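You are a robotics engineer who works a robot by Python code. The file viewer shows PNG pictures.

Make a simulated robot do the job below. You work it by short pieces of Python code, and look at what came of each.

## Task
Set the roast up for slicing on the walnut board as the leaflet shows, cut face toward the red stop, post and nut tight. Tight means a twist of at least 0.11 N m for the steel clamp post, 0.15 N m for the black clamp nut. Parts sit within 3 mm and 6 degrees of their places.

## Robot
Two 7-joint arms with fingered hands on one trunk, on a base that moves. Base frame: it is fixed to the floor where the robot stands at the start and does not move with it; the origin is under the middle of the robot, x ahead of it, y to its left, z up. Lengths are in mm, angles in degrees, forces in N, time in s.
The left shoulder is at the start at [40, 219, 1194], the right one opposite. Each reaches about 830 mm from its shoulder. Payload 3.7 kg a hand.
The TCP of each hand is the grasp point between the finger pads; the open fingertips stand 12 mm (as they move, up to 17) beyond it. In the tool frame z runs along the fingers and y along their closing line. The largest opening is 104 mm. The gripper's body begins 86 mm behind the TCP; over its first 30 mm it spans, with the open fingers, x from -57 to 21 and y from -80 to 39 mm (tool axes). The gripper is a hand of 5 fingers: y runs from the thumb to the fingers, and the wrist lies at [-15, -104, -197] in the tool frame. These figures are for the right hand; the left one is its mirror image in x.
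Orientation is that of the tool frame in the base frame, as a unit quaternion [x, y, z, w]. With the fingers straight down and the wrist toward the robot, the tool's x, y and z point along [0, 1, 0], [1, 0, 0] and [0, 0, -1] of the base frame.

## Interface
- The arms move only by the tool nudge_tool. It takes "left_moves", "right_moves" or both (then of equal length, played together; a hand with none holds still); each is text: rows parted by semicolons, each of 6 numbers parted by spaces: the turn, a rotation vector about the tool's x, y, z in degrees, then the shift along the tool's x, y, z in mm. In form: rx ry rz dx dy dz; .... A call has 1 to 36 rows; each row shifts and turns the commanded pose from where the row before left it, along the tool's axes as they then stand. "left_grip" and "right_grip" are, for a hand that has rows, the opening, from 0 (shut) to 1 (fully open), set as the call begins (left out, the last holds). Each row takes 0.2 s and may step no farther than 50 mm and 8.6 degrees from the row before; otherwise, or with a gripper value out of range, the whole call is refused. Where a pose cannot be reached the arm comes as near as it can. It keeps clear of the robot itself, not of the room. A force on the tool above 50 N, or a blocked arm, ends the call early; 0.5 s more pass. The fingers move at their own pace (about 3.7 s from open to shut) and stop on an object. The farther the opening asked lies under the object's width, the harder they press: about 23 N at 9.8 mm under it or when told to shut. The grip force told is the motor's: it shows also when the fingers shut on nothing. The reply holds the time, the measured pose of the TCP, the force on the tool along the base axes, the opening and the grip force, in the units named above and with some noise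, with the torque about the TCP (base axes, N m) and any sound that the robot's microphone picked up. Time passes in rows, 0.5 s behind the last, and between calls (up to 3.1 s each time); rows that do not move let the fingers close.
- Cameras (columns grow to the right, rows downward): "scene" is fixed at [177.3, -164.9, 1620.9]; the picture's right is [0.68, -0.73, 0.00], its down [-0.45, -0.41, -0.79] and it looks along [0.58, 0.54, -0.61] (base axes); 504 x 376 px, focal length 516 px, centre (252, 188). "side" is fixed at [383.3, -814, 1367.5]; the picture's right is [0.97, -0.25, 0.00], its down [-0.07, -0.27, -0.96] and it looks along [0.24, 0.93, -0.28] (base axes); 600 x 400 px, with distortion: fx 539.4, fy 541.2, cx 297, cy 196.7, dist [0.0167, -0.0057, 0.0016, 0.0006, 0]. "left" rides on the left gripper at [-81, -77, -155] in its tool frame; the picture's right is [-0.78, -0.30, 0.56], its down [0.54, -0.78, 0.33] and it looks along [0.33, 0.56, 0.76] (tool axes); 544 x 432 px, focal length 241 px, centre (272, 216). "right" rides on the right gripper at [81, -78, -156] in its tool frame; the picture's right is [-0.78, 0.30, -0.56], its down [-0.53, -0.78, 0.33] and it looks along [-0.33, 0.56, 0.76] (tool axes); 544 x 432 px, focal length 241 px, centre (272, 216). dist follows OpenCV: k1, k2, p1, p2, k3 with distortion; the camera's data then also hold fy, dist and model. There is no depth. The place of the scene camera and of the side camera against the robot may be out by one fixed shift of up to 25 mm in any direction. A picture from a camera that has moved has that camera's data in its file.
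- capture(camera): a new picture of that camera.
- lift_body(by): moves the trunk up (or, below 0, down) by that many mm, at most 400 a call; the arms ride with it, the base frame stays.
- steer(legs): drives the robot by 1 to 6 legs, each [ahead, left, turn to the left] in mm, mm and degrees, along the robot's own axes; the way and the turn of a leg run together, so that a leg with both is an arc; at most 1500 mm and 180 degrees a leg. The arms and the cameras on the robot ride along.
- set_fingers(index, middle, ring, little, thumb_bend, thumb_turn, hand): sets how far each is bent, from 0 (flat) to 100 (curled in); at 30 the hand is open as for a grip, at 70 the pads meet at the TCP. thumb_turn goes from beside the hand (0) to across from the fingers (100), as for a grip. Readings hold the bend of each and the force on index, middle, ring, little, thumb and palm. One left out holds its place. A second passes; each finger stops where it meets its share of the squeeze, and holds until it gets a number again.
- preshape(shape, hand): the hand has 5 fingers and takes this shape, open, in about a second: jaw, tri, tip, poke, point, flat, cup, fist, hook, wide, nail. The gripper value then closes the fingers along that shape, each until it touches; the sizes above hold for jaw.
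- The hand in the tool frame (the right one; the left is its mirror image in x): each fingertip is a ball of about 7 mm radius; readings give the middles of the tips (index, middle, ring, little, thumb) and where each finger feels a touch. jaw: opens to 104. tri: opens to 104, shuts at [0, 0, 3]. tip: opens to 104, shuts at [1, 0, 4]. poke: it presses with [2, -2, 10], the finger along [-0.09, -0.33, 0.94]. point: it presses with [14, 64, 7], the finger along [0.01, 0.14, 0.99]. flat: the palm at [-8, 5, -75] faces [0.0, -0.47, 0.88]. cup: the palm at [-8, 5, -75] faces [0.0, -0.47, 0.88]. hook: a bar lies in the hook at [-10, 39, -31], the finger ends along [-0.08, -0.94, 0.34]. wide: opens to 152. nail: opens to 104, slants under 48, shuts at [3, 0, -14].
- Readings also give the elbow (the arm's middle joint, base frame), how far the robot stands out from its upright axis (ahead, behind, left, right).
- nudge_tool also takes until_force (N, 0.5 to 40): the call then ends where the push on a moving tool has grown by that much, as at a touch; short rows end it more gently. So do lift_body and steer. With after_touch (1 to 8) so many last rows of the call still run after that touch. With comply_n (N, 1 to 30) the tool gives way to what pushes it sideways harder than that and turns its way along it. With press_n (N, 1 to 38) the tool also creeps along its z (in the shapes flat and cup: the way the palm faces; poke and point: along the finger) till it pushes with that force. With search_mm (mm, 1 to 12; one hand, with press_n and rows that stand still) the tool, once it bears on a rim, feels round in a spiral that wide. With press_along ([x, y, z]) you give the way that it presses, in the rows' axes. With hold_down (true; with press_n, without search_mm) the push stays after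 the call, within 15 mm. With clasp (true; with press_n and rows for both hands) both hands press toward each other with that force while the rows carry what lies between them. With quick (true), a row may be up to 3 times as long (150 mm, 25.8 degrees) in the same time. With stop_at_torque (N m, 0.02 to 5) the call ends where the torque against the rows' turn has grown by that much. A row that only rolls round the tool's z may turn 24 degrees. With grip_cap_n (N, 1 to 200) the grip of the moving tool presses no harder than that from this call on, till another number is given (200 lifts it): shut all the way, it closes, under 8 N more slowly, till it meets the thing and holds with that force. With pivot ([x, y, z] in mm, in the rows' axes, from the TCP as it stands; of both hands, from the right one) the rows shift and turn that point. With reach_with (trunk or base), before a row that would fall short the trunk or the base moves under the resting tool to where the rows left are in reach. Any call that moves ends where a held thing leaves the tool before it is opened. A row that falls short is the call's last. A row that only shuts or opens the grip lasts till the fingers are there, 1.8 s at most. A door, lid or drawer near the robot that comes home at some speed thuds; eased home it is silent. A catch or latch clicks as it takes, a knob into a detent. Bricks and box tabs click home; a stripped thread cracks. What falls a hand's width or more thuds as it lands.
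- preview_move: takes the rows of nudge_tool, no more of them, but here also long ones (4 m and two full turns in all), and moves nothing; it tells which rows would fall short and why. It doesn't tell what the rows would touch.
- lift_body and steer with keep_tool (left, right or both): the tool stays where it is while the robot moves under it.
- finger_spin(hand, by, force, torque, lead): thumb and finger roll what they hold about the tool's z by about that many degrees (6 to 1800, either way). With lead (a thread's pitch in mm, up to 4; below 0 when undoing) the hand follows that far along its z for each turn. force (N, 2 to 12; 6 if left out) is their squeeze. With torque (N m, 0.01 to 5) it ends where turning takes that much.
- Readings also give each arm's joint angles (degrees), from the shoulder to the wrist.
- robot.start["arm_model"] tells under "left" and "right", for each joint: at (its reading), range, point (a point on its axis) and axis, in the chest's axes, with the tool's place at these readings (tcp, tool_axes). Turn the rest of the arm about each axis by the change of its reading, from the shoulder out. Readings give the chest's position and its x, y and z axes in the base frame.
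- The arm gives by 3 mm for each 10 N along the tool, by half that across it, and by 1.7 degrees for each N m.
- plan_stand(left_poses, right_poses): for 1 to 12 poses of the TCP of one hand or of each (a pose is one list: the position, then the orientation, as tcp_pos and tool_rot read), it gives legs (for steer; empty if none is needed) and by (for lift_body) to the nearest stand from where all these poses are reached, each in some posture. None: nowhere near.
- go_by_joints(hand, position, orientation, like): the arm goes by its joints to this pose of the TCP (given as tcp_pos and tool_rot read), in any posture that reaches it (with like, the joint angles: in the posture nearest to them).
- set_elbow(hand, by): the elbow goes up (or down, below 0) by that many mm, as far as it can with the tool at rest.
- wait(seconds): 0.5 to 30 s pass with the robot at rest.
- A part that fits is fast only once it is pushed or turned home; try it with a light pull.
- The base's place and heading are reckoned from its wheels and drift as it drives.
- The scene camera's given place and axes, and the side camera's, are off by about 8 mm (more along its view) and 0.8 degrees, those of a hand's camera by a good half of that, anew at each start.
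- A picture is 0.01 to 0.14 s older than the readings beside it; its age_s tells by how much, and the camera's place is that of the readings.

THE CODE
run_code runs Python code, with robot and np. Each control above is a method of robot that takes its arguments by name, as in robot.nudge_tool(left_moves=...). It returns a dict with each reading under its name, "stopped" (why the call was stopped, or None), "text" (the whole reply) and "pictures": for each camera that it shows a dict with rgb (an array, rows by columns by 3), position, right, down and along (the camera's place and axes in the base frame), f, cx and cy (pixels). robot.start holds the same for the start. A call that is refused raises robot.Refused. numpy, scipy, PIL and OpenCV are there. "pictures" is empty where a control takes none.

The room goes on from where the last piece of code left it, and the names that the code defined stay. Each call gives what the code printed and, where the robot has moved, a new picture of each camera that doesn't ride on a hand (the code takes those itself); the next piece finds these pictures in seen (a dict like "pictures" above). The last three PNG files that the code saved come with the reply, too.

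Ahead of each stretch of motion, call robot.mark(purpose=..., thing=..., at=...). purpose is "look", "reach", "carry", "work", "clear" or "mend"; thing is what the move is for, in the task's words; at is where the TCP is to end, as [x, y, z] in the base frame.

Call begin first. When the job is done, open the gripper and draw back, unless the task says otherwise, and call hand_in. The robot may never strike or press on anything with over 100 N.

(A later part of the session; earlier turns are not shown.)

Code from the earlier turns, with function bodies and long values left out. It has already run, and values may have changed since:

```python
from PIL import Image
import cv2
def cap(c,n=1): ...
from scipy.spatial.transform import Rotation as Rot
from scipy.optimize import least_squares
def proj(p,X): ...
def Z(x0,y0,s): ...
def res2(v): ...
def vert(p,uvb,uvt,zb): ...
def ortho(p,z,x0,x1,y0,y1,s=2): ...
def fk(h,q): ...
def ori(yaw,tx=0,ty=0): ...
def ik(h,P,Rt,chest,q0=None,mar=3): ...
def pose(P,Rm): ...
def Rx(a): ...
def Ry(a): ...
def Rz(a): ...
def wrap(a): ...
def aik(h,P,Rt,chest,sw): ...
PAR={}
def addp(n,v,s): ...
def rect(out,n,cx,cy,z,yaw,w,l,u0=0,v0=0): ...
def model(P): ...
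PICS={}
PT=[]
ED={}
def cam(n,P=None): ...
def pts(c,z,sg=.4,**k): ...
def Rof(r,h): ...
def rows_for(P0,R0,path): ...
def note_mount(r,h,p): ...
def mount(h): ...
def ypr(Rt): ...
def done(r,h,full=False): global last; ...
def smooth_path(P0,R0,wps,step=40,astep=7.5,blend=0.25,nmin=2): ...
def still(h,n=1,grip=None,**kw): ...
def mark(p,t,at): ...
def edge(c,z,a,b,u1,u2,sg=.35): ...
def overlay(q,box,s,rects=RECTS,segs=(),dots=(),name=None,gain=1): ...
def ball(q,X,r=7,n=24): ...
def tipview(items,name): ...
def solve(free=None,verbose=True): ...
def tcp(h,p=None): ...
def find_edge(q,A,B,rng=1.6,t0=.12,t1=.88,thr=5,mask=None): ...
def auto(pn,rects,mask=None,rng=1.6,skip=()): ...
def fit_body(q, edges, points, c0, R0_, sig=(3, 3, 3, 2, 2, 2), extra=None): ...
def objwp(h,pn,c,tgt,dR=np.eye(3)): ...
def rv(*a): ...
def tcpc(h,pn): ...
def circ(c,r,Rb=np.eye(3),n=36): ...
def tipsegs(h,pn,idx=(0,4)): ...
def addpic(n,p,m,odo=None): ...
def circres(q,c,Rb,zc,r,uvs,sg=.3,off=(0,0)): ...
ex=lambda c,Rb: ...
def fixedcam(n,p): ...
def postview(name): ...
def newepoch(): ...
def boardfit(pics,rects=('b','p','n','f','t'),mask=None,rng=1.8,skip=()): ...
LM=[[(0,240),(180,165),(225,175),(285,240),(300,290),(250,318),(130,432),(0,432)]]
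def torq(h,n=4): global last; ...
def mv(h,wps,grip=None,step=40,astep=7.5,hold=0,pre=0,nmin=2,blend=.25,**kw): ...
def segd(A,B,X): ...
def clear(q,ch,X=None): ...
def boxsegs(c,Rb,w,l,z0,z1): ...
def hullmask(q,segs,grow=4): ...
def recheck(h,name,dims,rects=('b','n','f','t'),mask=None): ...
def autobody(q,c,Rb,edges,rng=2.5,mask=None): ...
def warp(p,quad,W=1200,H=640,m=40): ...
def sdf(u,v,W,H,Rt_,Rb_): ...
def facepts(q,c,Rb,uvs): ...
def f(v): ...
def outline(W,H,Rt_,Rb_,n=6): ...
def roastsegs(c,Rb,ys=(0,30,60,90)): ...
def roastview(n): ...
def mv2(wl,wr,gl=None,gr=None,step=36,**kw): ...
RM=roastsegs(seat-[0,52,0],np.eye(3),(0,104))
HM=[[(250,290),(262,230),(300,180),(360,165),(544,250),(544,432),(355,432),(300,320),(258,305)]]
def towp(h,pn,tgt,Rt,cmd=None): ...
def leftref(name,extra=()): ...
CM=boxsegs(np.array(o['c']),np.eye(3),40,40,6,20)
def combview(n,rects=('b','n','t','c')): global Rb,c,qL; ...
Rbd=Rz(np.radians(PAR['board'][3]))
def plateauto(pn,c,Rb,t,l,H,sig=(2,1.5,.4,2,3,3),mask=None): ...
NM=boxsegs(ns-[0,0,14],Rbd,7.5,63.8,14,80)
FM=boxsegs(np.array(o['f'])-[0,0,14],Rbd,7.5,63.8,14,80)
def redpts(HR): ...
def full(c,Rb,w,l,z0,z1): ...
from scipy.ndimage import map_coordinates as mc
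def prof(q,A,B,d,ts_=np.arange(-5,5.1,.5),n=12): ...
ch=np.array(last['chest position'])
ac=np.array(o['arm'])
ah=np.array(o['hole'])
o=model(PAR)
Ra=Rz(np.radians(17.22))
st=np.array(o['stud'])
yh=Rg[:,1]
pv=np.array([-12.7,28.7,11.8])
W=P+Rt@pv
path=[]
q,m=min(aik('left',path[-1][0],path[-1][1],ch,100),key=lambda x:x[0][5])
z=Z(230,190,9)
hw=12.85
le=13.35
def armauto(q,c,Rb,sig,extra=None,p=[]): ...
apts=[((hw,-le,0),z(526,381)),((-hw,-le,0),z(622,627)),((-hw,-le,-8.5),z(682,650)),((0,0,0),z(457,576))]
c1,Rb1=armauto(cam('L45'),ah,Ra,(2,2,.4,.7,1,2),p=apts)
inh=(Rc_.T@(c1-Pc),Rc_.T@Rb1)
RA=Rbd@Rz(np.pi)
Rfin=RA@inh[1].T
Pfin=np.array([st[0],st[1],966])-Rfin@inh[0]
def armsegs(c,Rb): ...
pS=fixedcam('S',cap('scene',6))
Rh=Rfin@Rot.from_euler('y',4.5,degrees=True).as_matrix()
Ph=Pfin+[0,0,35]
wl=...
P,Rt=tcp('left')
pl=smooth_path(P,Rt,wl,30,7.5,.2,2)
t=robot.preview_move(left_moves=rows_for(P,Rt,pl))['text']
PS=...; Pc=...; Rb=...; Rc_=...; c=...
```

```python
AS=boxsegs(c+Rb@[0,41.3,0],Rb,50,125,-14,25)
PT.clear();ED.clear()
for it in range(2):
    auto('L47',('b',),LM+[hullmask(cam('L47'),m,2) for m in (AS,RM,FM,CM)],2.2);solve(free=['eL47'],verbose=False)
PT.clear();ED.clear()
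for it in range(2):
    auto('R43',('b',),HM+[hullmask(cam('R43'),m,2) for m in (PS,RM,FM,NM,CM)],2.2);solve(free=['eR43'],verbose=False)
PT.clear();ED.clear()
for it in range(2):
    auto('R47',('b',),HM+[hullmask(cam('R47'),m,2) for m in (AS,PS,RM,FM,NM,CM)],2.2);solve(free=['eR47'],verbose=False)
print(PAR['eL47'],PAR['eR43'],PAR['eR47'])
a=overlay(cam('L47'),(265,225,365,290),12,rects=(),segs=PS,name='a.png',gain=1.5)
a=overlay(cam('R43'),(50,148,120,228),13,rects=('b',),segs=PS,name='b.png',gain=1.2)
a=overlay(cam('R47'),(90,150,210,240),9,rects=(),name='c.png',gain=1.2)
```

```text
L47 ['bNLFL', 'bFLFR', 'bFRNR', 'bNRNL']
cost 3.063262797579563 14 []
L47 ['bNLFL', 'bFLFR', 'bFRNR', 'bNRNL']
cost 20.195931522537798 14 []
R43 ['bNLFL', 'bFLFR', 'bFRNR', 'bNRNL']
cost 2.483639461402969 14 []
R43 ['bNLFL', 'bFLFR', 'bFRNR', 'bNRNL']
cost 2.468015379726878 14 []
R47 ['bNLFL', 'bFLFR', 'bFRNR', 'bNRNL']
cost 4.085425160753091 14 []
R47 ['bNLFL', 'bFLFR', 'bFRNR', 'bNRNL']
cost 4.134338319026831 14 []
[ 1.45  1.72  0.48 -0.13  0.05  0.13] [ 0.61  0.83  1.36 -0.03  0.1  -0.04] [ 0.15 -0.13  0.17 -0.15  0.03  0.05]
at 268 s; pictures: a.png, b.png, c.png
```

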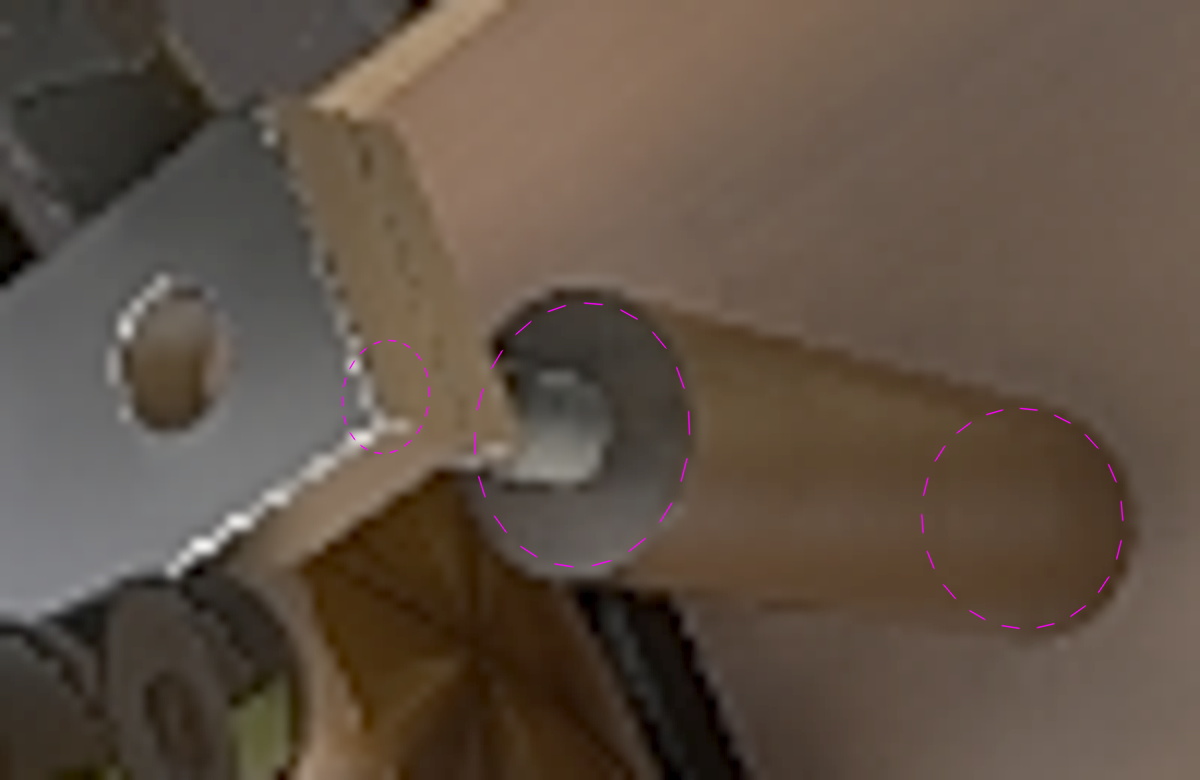

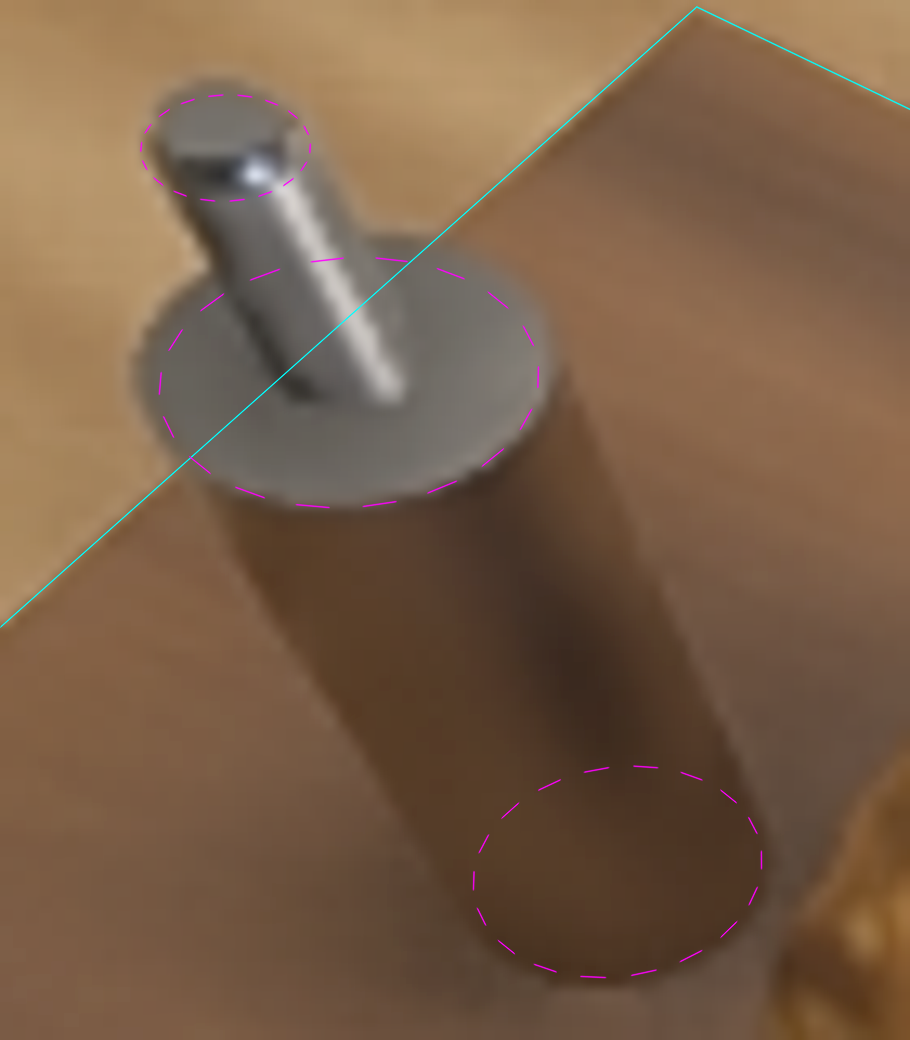

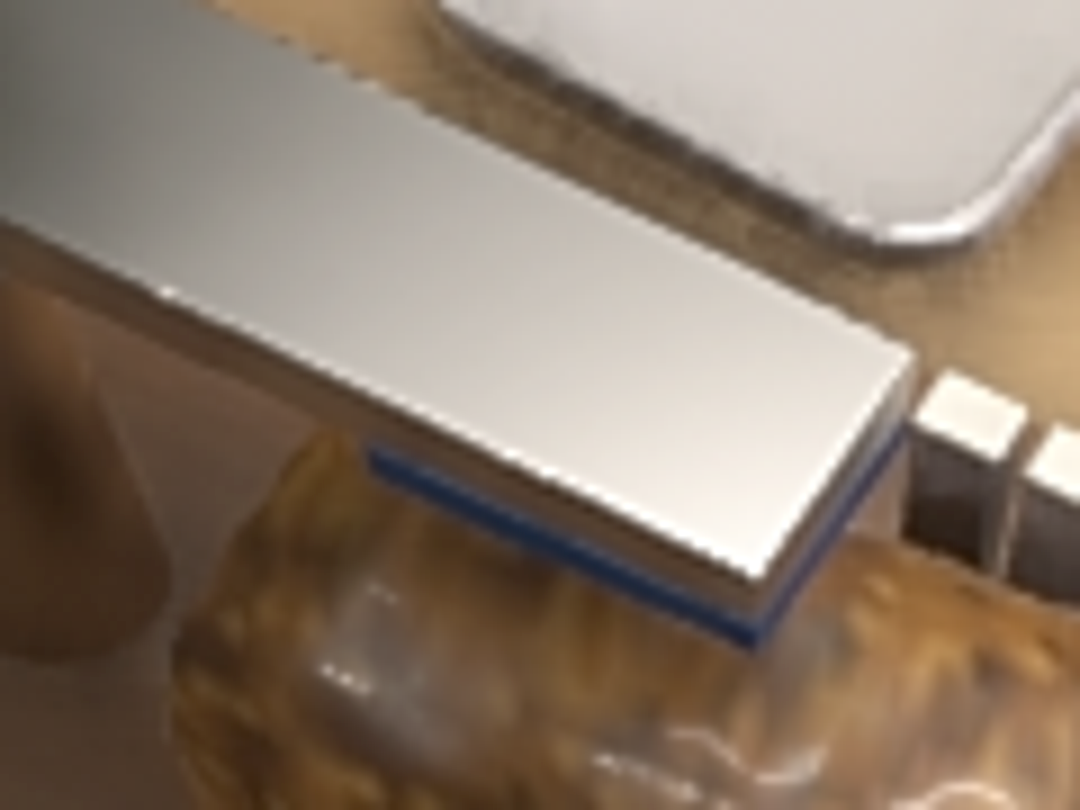

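```python
qL=cam('L47');qR=cam('R47');qR0=cam('R43');zl=Z(265,225,12);zr0=Z(50,148,13);zr=Z(90,150,9)
uL=[zl(*p) for p in [(590,286),(650,303),(690,365),(698,430),(685,500),(630,565),(575,580),(520,565),(480,520),(520,312),(495,342)]]
uR=[zr0(*p) for p in [(132,370),(160,300),(410,235),(490,260),(545,320),(553,365),(520,440),(440,490),(340,507),(240,492),(165,440)]]
uLb=[zl(*p) for p in [(1090,425),(1130,480),(1137,530),(1120,590),(1075,632),(1030,642)]]
uRb=[zr0(*p) for p in [(500,955),(600,988),(700,965),(765,900)]]
def f(v):
    c=np.array([v[0],v[1],0]);I=np.eye(3)
    return np.r_[circres(qL,c,I,v[2],v[3],uL),circres(qR0,c,I,v[2],v[3],uR),circres(qL,c,I,888,v[3],uLb,.7),circres(qR0,c,I,888,v[3],uRb,.7),(proj(qR0,[v[0],v[1],v[4]])[0]-zr0(218,119))/.4]
s=least_squares(f,[697.4,483.8,957.5,11,981]);print(s.x,s.fun.round(1));POST=s.x
E=[((hw,30,0),(hw,96,0),zr(0,215),zr(700,548),qR),((-hw,30,0),(-hw,96,0),zr(300,52),zr(880,338),qR),((hw,-le,0),(hw,36,0),zl(0,290),zl(220,128))]
Pp=[((hw,-le,0),zl(257,105)),((-hw,-le,0),zl(380,430)),((0,0,0),zl(171,360)),((hw,-le,-12.5),zl(392,120)),((-hw,-le,-12.5),zl(523,452)),((hw,96,0),zr(760,579),qR),((-hw,96,0),zr(914,355),qR),((hw,96,-12.5),zr(755,652),qR),((hw,-le,0),Z(10,100,6)(73,252),qR)]
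c1,Rb1=fit_body(qL,E,Pp,c,Rb,(4,4,4,8,8,5))
print(Rot.from_matrix(Rb1@RA.T).as_rotvec(degrees=True));Pc,Rc_=tcpc('left','L47');print(Rc_.T@(c1-Pc),Pc)
PS=circ([*POST[:2],POST[2]],POST[3])+circ([*POST[:2],POST[2]],4)+circ([*POST[:2],POST[4]],3)+circ([*POST[:2],888],POST[3])
a=overlay(qL,(245,215,365,290),10,rects=(),segs=PS+armsegs(c1,Rb1),name='a.png',gain=1.5)
a=overlay(qR,(10,100,210,240),6,rects=(),segs=PS+armsegs(c1,Rb1),name='b.png',gain=1.2)
```

```text
[697.77 484.18 957.94  11.1  982.1 ] [ 0.7  1.9  0.5 -0.8 -0.4 -0.5 -0.7 -0.1 -0.1  0.  -0.8 -0.2  0.7 -0.1  0.7  0.1 -0.1  0.5  0.6 -0.  -0.4 -1.4 -0.5 -0.3 -0.3 -0.2 -0.1 -0.1 -0.2  0.5  0.6
  0.1 -0.7  0.4]
fit [ 697.29  483.35 1000.93] rot [  1.45   0.72 179.07] sd [0.12 0.13 0.17 0.41 0.66 0.19] res [-1.22 -1.01  0.26  0.63  1.41 -0.38  0.83 -2.28  2.18  1.36  2.43  0.25 -2.87  1.38 -2.56  0.84 -0.32  0.12  1.53  0.05  0.78 -0.24 -1.91 -0.5   0.5  -0.2
  0.02  0.51  0.06 -0.09]
[-0.46  0.93 -0.78]
[-10.3   -1.79  -1.54] [ 695.48  472.95 1001.5 ]
at 268 s; pictures: a.png, b.png
```

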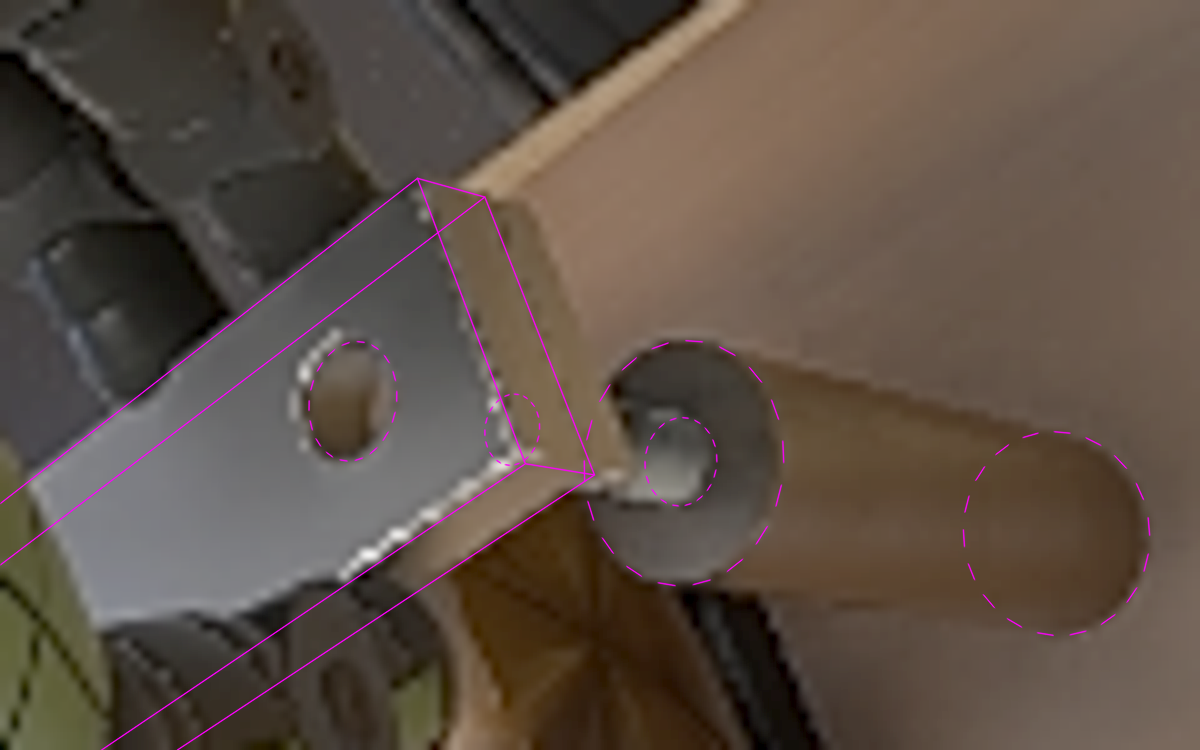

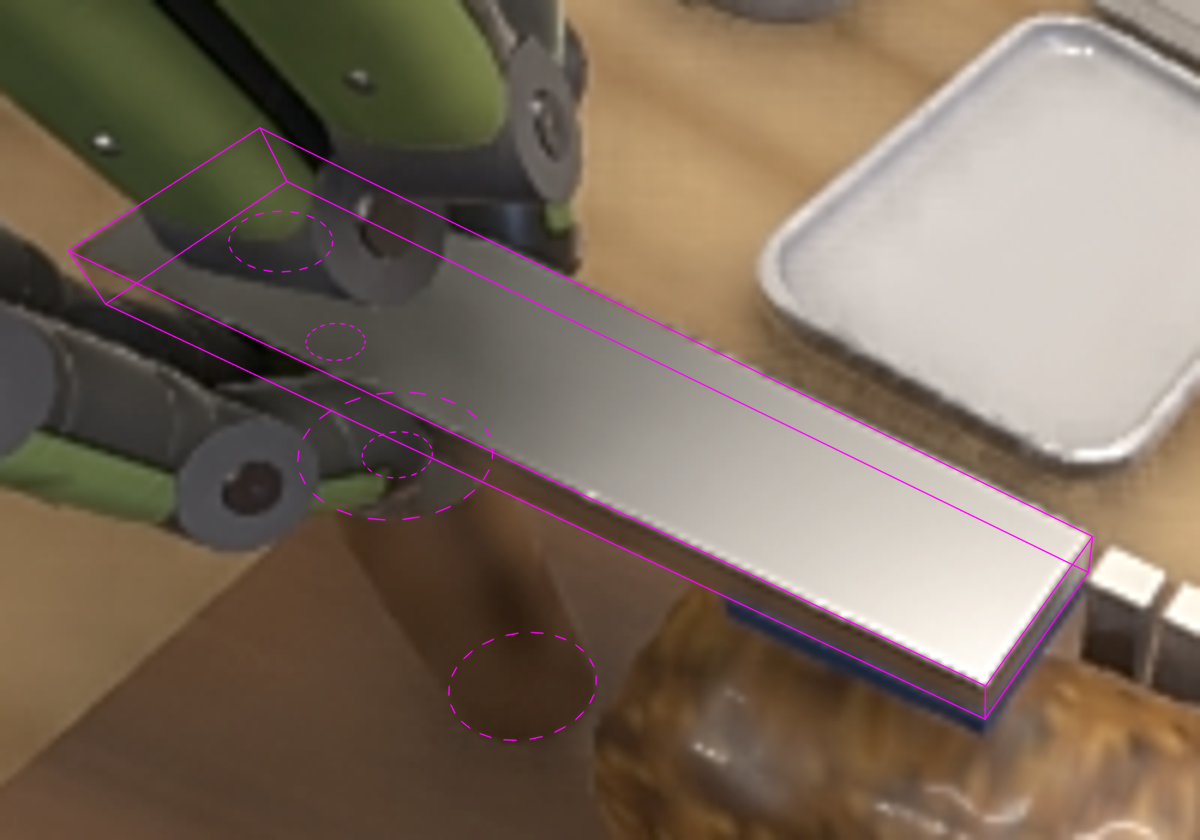

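```python
c1=c1+Rb1@[0,.35,0];le=13.7
inh=(Rc_.T@(c1-Pc),Rc_.T@Rb1)
tg=np.array([POST[0],POST[1]+.1,c1[2]]);dR=Rot.from_rotvec([.1,-.5,.78],degrees=True).as_matrix()
P1,R1_=objwp('left','L47',c1+(tcp('left',PICS['L47'][0])[0]-Pc),tg+(tcp('left',PICS['L47'][0])[0]-Pc),dR)
P,Rt=tcp('left');print(P1-P)
path=[(P1+[0,0,-k],R1_) for k in (3,6,8,10,12,15,19,23,27,30,32.5,34.5,36,37)]
r=done(robot.nudge_tool(left_moves=rows_for(P,Rt,path),until_force=2.5),'left')
def look2(n,lbox=(245,205,365,290),rbox=(10,110,210,250)):
    global c,Rb
    addpic('L%d'%n,cap('left',6),'mL');addpic('R%d'%n,cap('right',6),'mR')
    Pc,Rc_=tcpc('left','L%d'%n);c=Pc+Rc_@inh[0];Rb=Rc_@inh[1];AS=boxsegs(c+Rb@[0,41.3,0],Rb,50,125,-14,25)
    for nm,M in(('L%d'%n,LM),('R%d'%n,HM)):
        PT.clear();ED.clear()
        for it in range(2):
            auto(nm,('b',),M+[hullmask(cam(nm),m,2) for m in (AS,PS,RM,FM,NM,CM)],2.2);solve(free=['e'+nm],verbose=False)
        print(PAR['e'+nm])
    Pc,Rc_=tcpc('left','L%d'%n);c=Pc+Rc_@inh[0];Rb=Rc_@inh[1];print(c,Rot.from_matrix(Rb@RA.T).as_rotvec(degrees=True))
    overlay(cam('L%d'%n),lbox,10,rects=(),segs=PS+armsegs(c,Rb),name='a.png',gain=1.5)
    overlay(cam('R%d'%n),rbox,6,rects=('b',),segs=PS+armsegs(c,Rb),name='b.png',gain=1.2)
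look2(48)
```

```text
[ 0.61  1.25 -0.03]
t 271.5 stopped: stopped in row 14 (left hand): the force on the tool changed by as much as was asked; the commanded pose now lies on the row's line, as far along as the tool got | tcp [696.06 473.68 968.81] yaw,tx,ty [-179.04   -0.56   11.46]
   tcp_pos: [695.8, 473.6, 968.4] | contact_force: [0.6, -0.6, 0.8] | torque: [0.0, 0.01, 0.01] | grip_width: 18.1 | grasp_force: 20.8 | bend: [64.0, 64.0, 100.0, 100.0, 61.0, 100.0] | finger forces: [10.1, 11.5, 0.0, 0.1, 22.0, 0.0] | fingertips: [[-9.0, 15.3, 4.1], [7.2, 15.6, 4.0], [24.9, -3.9, -65.0], [37.1, -5.1, -71.2], [-0.3, -19.3, 2.5]] | touch: [[-9.0, 11.4, 4.2], [8.1, 10.7, 4.2], -, -, [0.7, -15.2, 4.1]] | joint angles: [84.2, 36.5, -86.1, 89.8, 122.2, -103.6, -125.2] | elbow: [604.5, 720.6, 1165.4] | left joints allow a turn about the tool's z of: [60.0, -270.0] | chest position: [304.7, 330.6, 1189.5] | stopped in row 14 (left hand): the force on the tool changed by as much as was asked; the commanded pose now lies on the row's line, as far along as the tool got
L48 ['bNLFL', 'bFLFR', 'bFRNR', 'bNRNL']
cost 7.526049833271376 14 []
L48 ['bNLFL', 'bFLFR', 'bFRNR', 'bNRNL']
cost 10.056749100242374 14 []
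[ 0.71  0.74  0.7  -0.06  0.04  0.05]
R48 ['bNLFL', 'bFLFR', 'bFRNR', 'bNRNL']
cost 4.032817382521562 14 []
R48 ['bNLFL', 'bFLFR', 'bFRNR', 'bNRNL']
cost 4.198889320457719 14 []
[ 0.1  -0.16  0.2  -0.14  0.03  0.06]
[698.53 483.5  967.45] [-0.37  0.39  0.29]
at 272 s; pictures: scene, side, a.png, b.png
```

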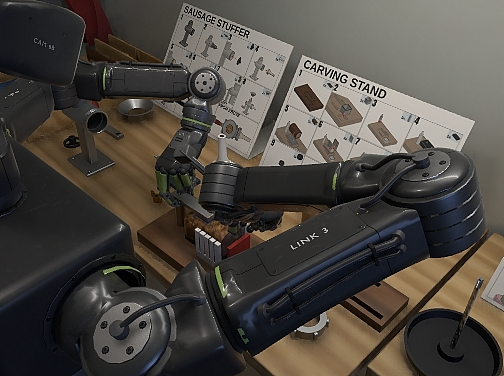

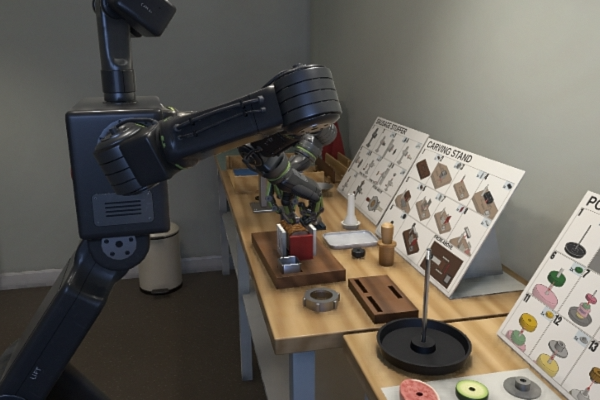

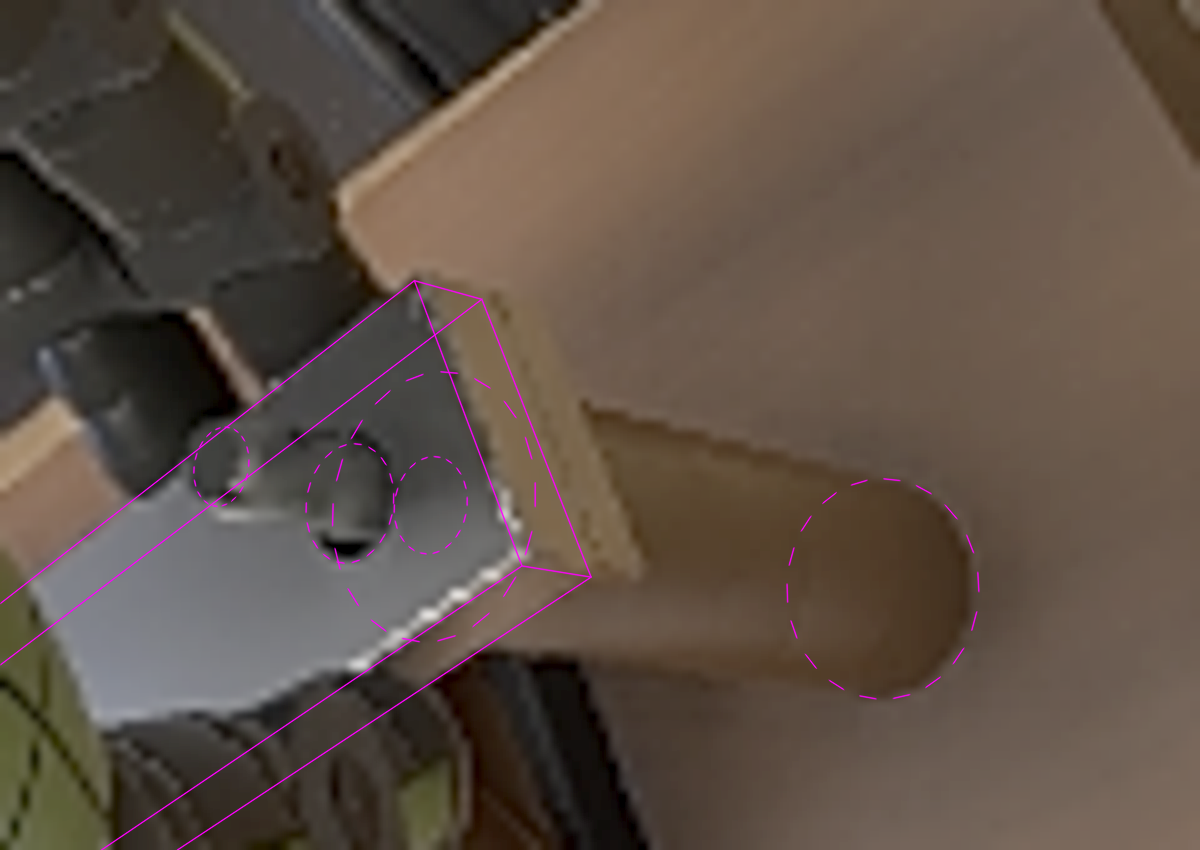

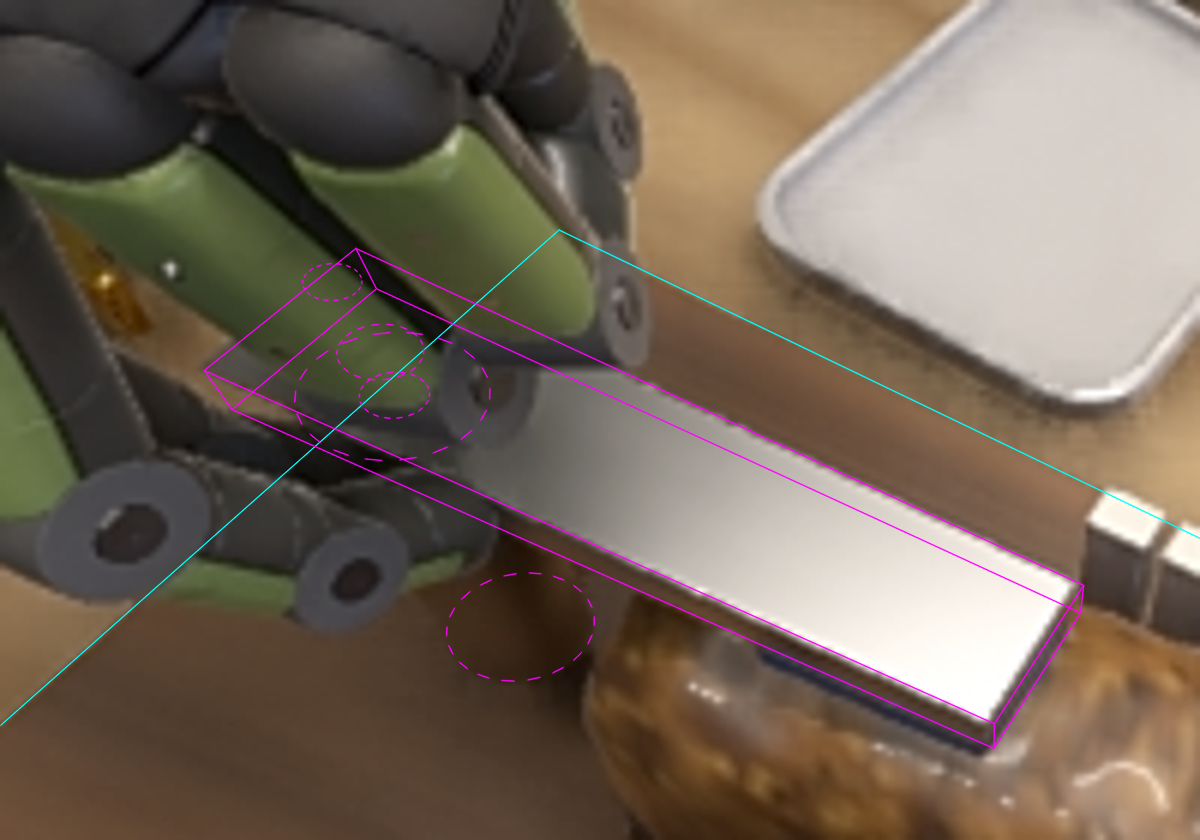

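```python
nut=np.array(o['nut']);print(nut)
P,Rt=tcp('left')
mark('clear','clamp arm',P+[0,0,45])
path=[(P+[.5,0,0],Rt),(P+[1,0,.2],Rt),(P+[1,0,1],Rt),(P+[1,0,6],Rt),(P+[1,0,18],Rt),(P+[1,0,33],Rt),(P+[4,0,45],Rt)]
r=done(robot.nudge_tool(left_moves=rows_for(P,Rt,path),left_grip=44/104),'left')
mark('reach','black clamp nut',[nut[0],nut[1],875])
P,Rt=tcp('left');pl=smooth_path(P,Rt,[(np.array([785,450,1018.]),ori(-120,0,5)),(np.array([850,376,985.]),ori(-76))],32,7.5,.2,2)
t=robot.preview_move(left_moves=rows_for(P,Rt,pl))['text'];print(t)
if t.startswith('every row'):
    r=done(robot.nudge_tool(left_moves=rows_for(P,Rt,pl)),'left')
addpic('L49',cap('left',6),'mL');addpic('R49',cap('right',6),'mR')
PL=circ([908,304,957],15)+circ([908,304,905],25)+circ([908,304,860],19)
a=overlay(cam('L49'),(180,110,380,330),5,rects=(),segs=circ(nut,17)+circ(nut,4)+PL,name='a.png',gain=1.3)
a=overlay(cam('R49'),(30,110,330,290),4,rects=('b',),segs=PS+armsegs(np.array([*POST[:2],966.6]),RA)+circ(nut,17)+PL,name='b.png',gain=1.2)
```

```text
[858.09 363.66 877.23]
t 274.7 stopped: None | tcp [ 699.39  474.2  1011.37] yaw,tx,ty [-179.06   -0.53   11.65]
   tcp_pos: [699.0, 473.4, 1011.3] | contact_force: [0.8, 0.2, -0.1] | torque: [-0.07, 0.02, 0.01] | grip_width: 44.0 | grasp_force: 0.0 | bend: [53.0, 53.0, 95.0, 96.0, 53.0, 100.0] | finger forces: [0.0, 0.1, 0.0, 0.0, 0.0, 0.1] | fingertips: [[-7.4, 28.9, 4.3], [9.5, 29.3, 3.9], [25.3, -6.8, -55.9], [36.6, -7.9, -61.8], [-0.3, -30.0, 3.7]] | joint angles: [87.7, 36.2, -83.1, 89.0, 125.7, -107.9, -122.5] | elbow: [608.0, 720.8, 1183.6] | left joints allow a turn about the tool's z of: [60.0, -270.0] | chest position: [304.7, 330.6, 1189.5]
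every row is in reach
left fingertips at the last pose, as now bent (base frame): [[850.0, 346.0, 982.0], [866.0, 350.0, 982.0], [873.0, 388.0, 1042.0], [884.0, 392.0, 1048.0], [843.0, 405.0, 983.0]]
t 278.5 stopped: None | tcp [851.03 376.91 985.69] yaw,tx,ty [-76.36   0.13   0.13]
   tcp_pos: [850.6, 377.2, 985.3] | contact_force: [-0.1, -0.2, 0.3] | torque: [0.03, 0.0, 0.0] | grip_width: 44.0 | grasp_force: 0.0 | bend: [53.0, 53.0, 95.0, 96.0, 53.0, 100.0] | finger forces: [0.0, 0.0, 0.1, 0.0, 0.0, 0.0] | fingertips: [[-7.4, 28.9, 4.3], [9.5, 29.3, 3.9], [25.3, -6.8, -55.9], [36.6, -7.9, -61.8], [-0.3, -30.0, 3.7]] | joint angles: [90.8, 29.3, -93.5, 77.8, 111.0, -55.2, -34.6] | elbow: [632.8, 686.1, 1200.5] | left joints allow a turn about the tool's z of: [60.0, -190.0] | chest position: [305.2, 329.4, 1196.4]
at 279 s; pictures: scene, side, a.png, b.png
```

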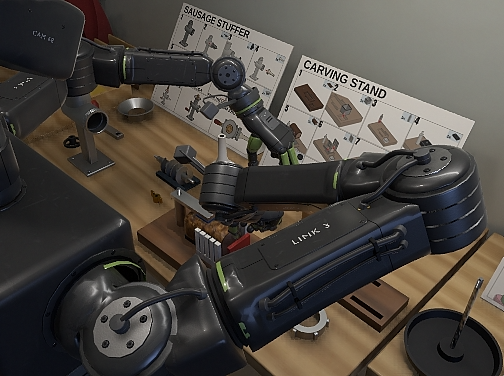

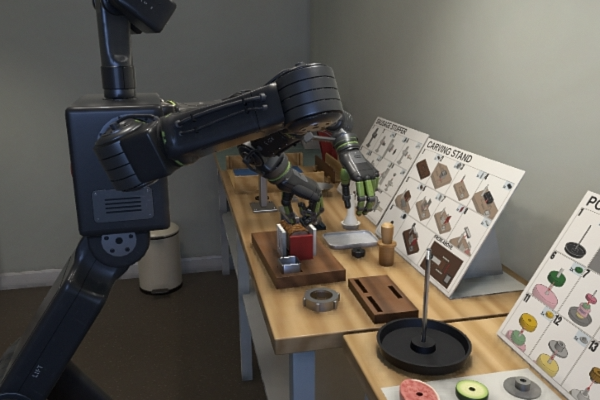

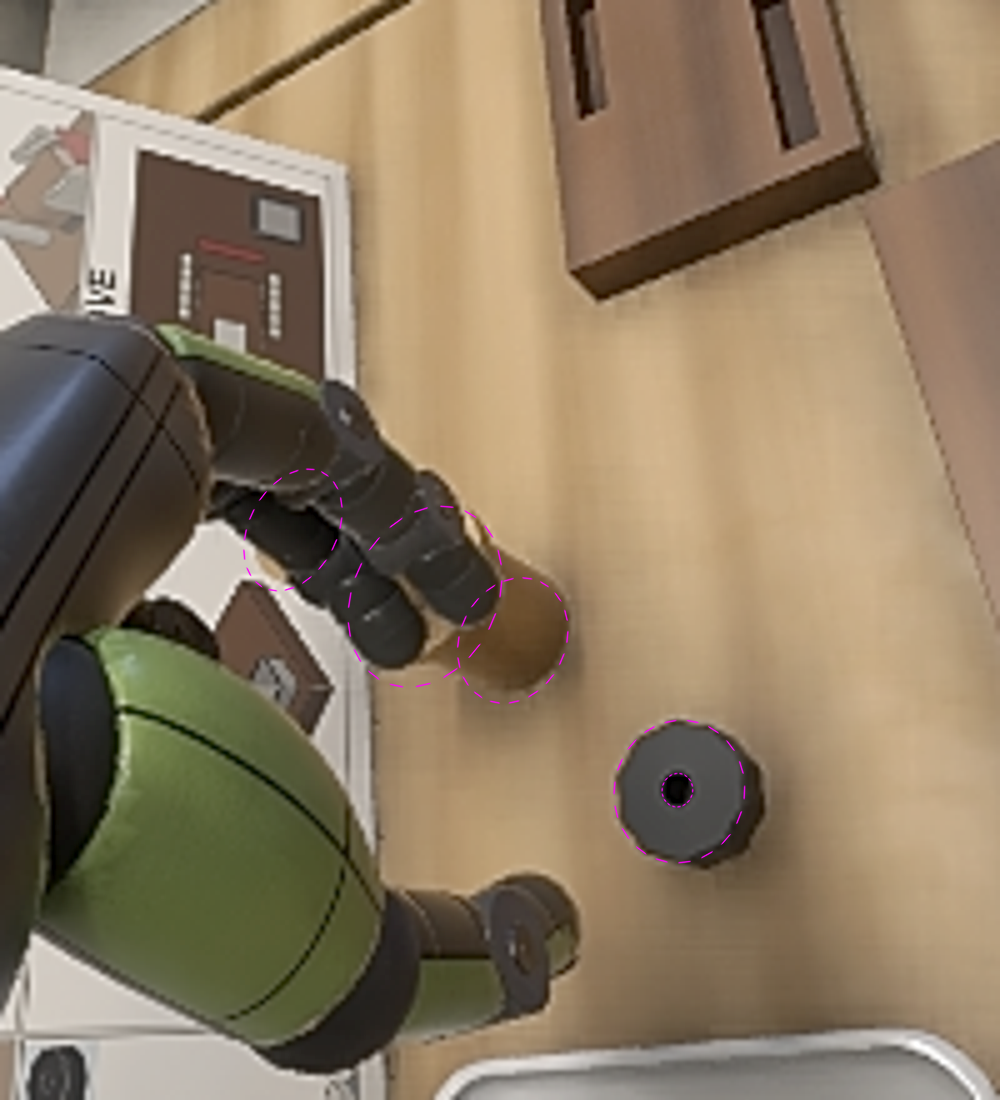

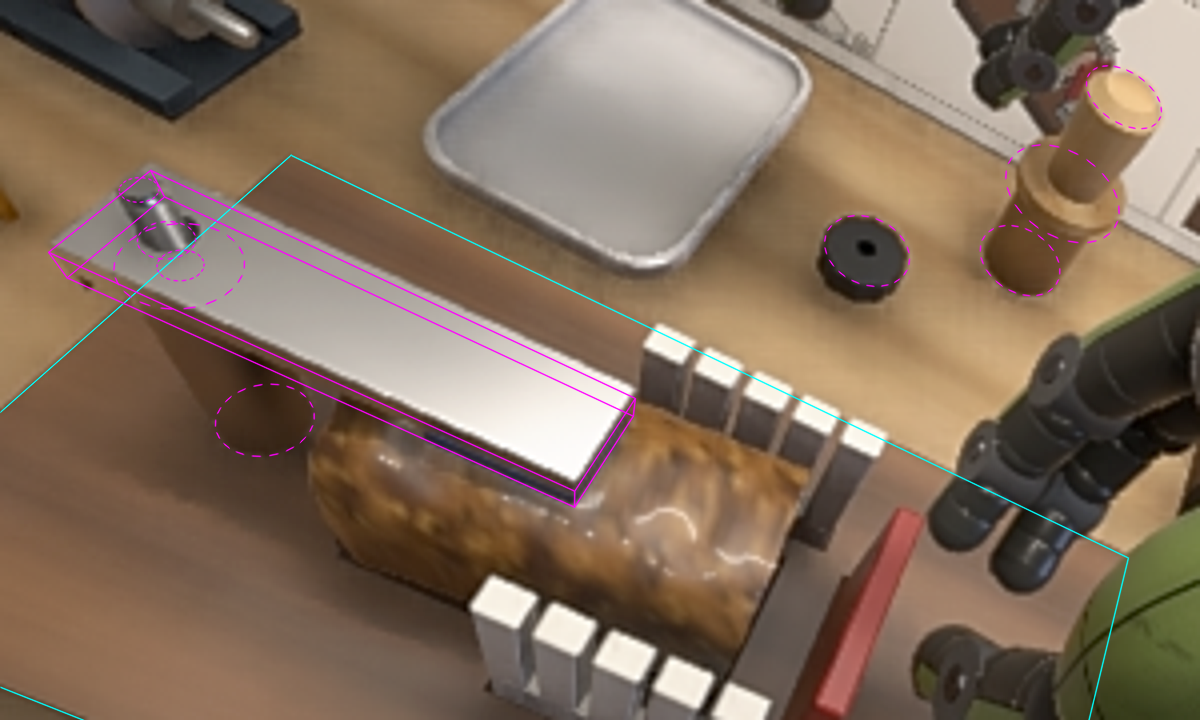

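```python
AS=boxsegs(np.array([POST[0],POST[1]-41.3,967]),RA,30,114,-14,2)
PT.clear();ED.clear()
for it in range(2):
    auto('R49',('b',),HM+[hullmask(cam('R49'),m,2) for m in (AS,PS,RM,FM,NM,CM)],2.2);solve(free=['eR49'],verbose=False)
def armfit(q,c0=None,mask=None):
    ed=[((hw,-le+2,0),(hw,94,0)),((-hw,10,0),(-hw,94,0)),((hw,95.65,0),(-hw,95.65,0)),((hw,-le,0),(0,-le,0))]
    c0=np.array([*POST[:2],967.]);c,Rb=c0,RA
    for it in range(3):
        E=autobody(q,c,Rb,ed,3.2 if it==0 else 1.3,mask);c,Rb=fit_body(q,E,[],c0,RA,(.5,.5,.5,.6,.4,3))
    print('arm',c,Rot.from_matrix(Rb@RA.T).as_rotvec(degrees=True));return c,Rb
cArm,RArm=armfit(cam('R49'))
overlay(cam('R49'),(30,140,210,250),7,rects=('b',),segs=PS+armsegs(cArm,RArm),name='b.png',gain=1.2)
def topview(q,c,R_=24,s=20,name=None,gain=1.5):
    g=np.arange(-R_,R_,1/s);X=np.stack([c[0]-g[:,None]+0*g[None],c[1]-g[None]+0*g[:,None],c[2]+0*g[:,None]+0*g[None]],-1)
    uv=(proj(q,X.reshape(-1,3))-.5).reshape(len(g),len(g),2).astype(np.float32)
    im=cv2.remap(q['rgb'],uv[...,0],uv[...,1],cv2.INTER_CUBIC);im=(255*(im/255.)**(1/gain)).astype(np.uint8)
    n=len(g)//2;cv2.line(im,(n-8,n),(n+8,n),(255,0,0));cv2.line(im,(n,n-8),(n,n+8),(255,0,0))
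    if name:Image.fromarray(im).save(name)
    return im
topview(cam('L49'),nut,name='a.png')
def rim(q,c,angs,r0=13,r1=20):
    out=[];rs=np.arange(r0,r1,.05)
    for a in np.radians(angs):
        uv=proj(q,c+np.outer(rs,[np.cos(a),np.sin(a),0]))-.5;p=mc(q['rgb'][...,0].astype(float),[uv[:,1],uv[:,0]],order=1)
        th=(p[:10].mean()+p[-10:].mean())/2;out.append(rs[np.argmax(p>th)])
    return np.array(out)
angs=np.arange(-110,50,3);rr=rim(cam('L49'),nut,angs);print(np.c_[angs,rr].T)
for N in (8,9,10,11,12,14):
    a=np.radians(angs);A=np.c_[a*0+1,np.cos(a),np.sin(a),np.cos(N*a),np.sin(N*a)];x,*_=np.linalg.lstsq(A,rr,rcond=None);print(N,x,np.std(A@x-rr),np.degrees(np.arctan2(x[4],x[3]))/N)
```

```text
R49 ['bNLFL', 'bFLFR', 'bFRNR', 'bNRNL']
cost 2.396128001169257 14 []
R49 ['bNLFL', 'bFLFR', 'bFRNR', 'bNRNL']
cost 2.3529970585998896 14 []
fit [698.42 484.19 966.97] rot [  -0.02   -0.65 -179.98] sd [0.27 0.24 0.35 0.44 0.38 0.34] res [-0.75  0.02 -0.21  0.17 -0.25 -0.41 -0.03  0.65  1.31  0.03 -0.06 -0.69  0.04  0.06]
fit [698.42 484.2  966.98] rot [  -0.02   -0.59 -179.96] sd [0.27 0.24 0.35 0.44 0.38 0.34] res [-0.77  0.02 -0.19  0.19 -0.17 -0.48  0.11  0.48  1.3   0.05 -0.05 -0.62  0.03  0.06]
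fit [698.42 484.2  966.96] rot [  -0.01   -0.6  -179.96] sd [0.27 0.24 0.35 0.44 0.38 0.34] res [-0.78  0.02 -0.19  0.2  -0.18 -0.5   0.15  0.47  1.3   0.05 -0.07 -0.64  0.02  0.06]
arm [698.42 484.2  966.96] [-0.38  0.01  0.19]
[[-110.   -107.   -104.   -101.    -98.    -95.    -92.    -89.    -86.    -83.    -80.    -77.    -74.    -71.    -68.    -65.    -62.    -59.    -56.
   -53.    -50.    -47.    -44.    -41.    -38.    -35.    -32.    -29.    -26.    -23.    -20.    -17.    -14.    -11.     -8.     -5.     -2.      1.
     4.      7.     10.     13.     16.     19.     22.     25.     28.     31.     34.     37.     40.     43.     46.     49.  ]
 [  16.9    17.05   17.15   17.25   17.25   17.2    16.85   16.6    16.55   16.25   16.2    16.4    16.55   16.5    16.7    17.     16.95   16.9    16.65
    16.65   16.4    16.15   16.15   16.05   15.95   16.2    16.4    16.5    16.85   17.     16.8    16.6    16.35   16.05   15.65   15.6    15.75   15.9
    16.05   16.35   16.65   16.65   16.7    16.55   16.5    16.15   16.05   15.85   15.95   16.35   16.6    16.85   16.95   17.1 ]]
8 [17.04 -0.77  0.18 -0.18  0.01] 0.3208233476014975 22.070549445136027
9 [16.96 -0.66  0.17 -0.33  0.22] 0.20306878580051757 16.35820090599696
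10 [16.91 -0.64  0.09 -0.22  0.38] 0.15259269302341097 12.039884702738433
11 [16.99 -0.75  0.11 -0.08  0.24] 0.2926679774769151 9.762355624537948
12 [16.95 -0.69  0.12 -0.09  0.03] 0.33693605596138854 13.345751315145742
14 [17.   -0.74  0.15 -0.02  0.01] 0.3432393632492363 10.700097704764065
at 279 s; pictures: b.png, a.png
```

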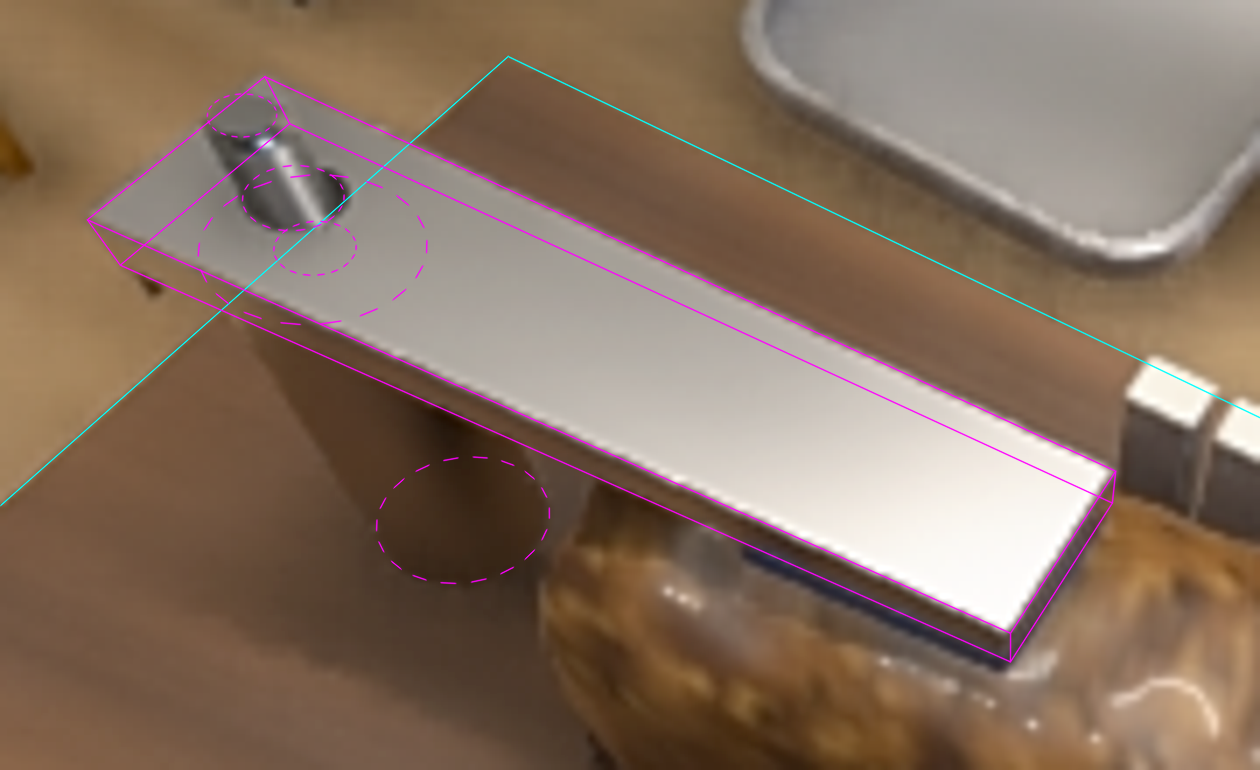

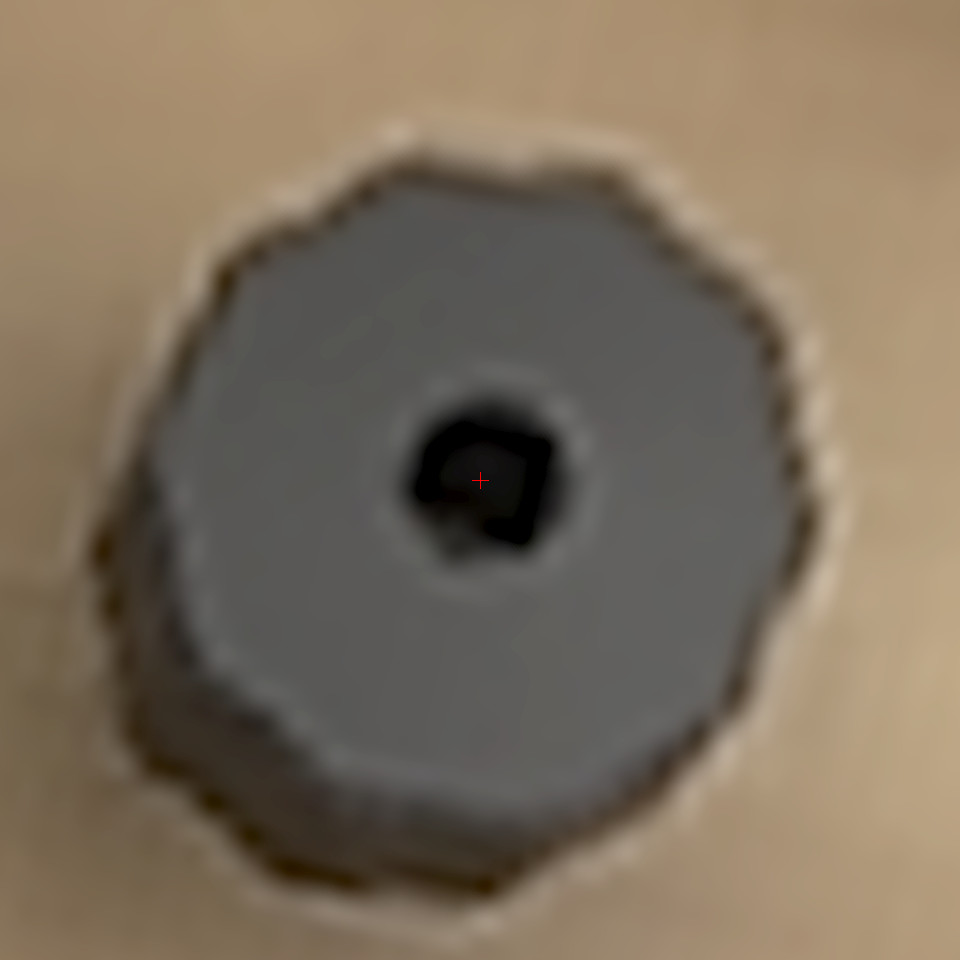

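```python
r=done(robot.preshape(shape='tip',hand='left'),'left')
nut=np.array([857.7,363.5,877.25]);Rn=ori(-78);Gn=nut+Rn[:,1]*1.0+Rn[:,0]*.5;Gn[2]=876.6
w=[towp('left','L49',[853,372,935],Rn,cmd=[850,376,985]),towp('left','L49',Gn+[0,0,18],Rn,cmd=[850,376,985])]
mv('left',w,grip=48,step=9,nmin=10)
addpic('L50',cap('left',6),'mL');Pc,Rc_=tcpc('left','L50')
a=overlay(cam('L50'),(200,150,340,320),6,rects=(),segs=circ(nut,17)+circ(nut,4)+PL,name='a.png',gain=1.3)
topview(cam('L50'),nut,name='b.png');print(Pc,Gn)
```

```text
t 279.4 stopped: None | tcp [850.31 377.37 986.44] yaw,tx,ty [-76.45   0.18   0.22]
   tcp_pos: [849.6, 378.2, 986.3] | contact_force: [0.3, -0.1, 1.0] | torque: [-0.01, 0.01, -0.01] | grip_width: 96.5 | grasp_force: 0.0 | bend: [31.0, 91.0, 95.0, 96.0, 34.0, 97.0] | finger forces: [0.0, 0.1, 0.0, 0.0, 0.1, 0.0] | fingertips: [[-0.2, 57.2, 3.2], [9.2, -3.8, -43.9], [25.3, -6.8, -55.9], [36.6, -7.9, -61.8], [-0.5, -59.0, 1.6]] | joint angles: [90.9, 29.3, -93.5, 77.9, 111.0, -55.2, -34.7] | elbow: [632.8, 686.1, 1200.5] | chest position: [304.9, 329.3, 1196.3]
t 285.2 stopped: None | tcp [857.19 362.03 895.37] yaw,tx,ty [-77.84   0.14  -0.12]
   tcp_pos: [857.5, 362.6, 894.1] | contact_force: [0.1, 0.4, -0.1] | torque: [0.02, 0.01, -0.02] | grip_width: 48.5 | grasp_force: 0.1 | bend: [51.0, 93.0, 95.0, 96.0, 50.0, 100.0] | finger forces: [0.0, 0.0, 0.0, 0.0, 0.0, 0.0] | fingertips: [[-0.3, 30.7, 3.5], [9.3, -4.2, -46.7], [24.7, -7.2, -54.5], [37.3, -8.2, -60.7], [0.0, -31.7, 3.5]] | joint angles: [81.1, 24.4, -94.7, 70.1, 109.4, -49.3, -42.3] | elbow: [635.6, 662.8, 1150.9] | left joints allow a turn about the tool's z of: [50.0, -20.0] | chest position: [305.0, 329.1, 1196.5]
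[857.19 362.03 895.37] [858.4  362.63 876.6 ]
at 285 s; pictures: scene, side, a.png, b.png
```

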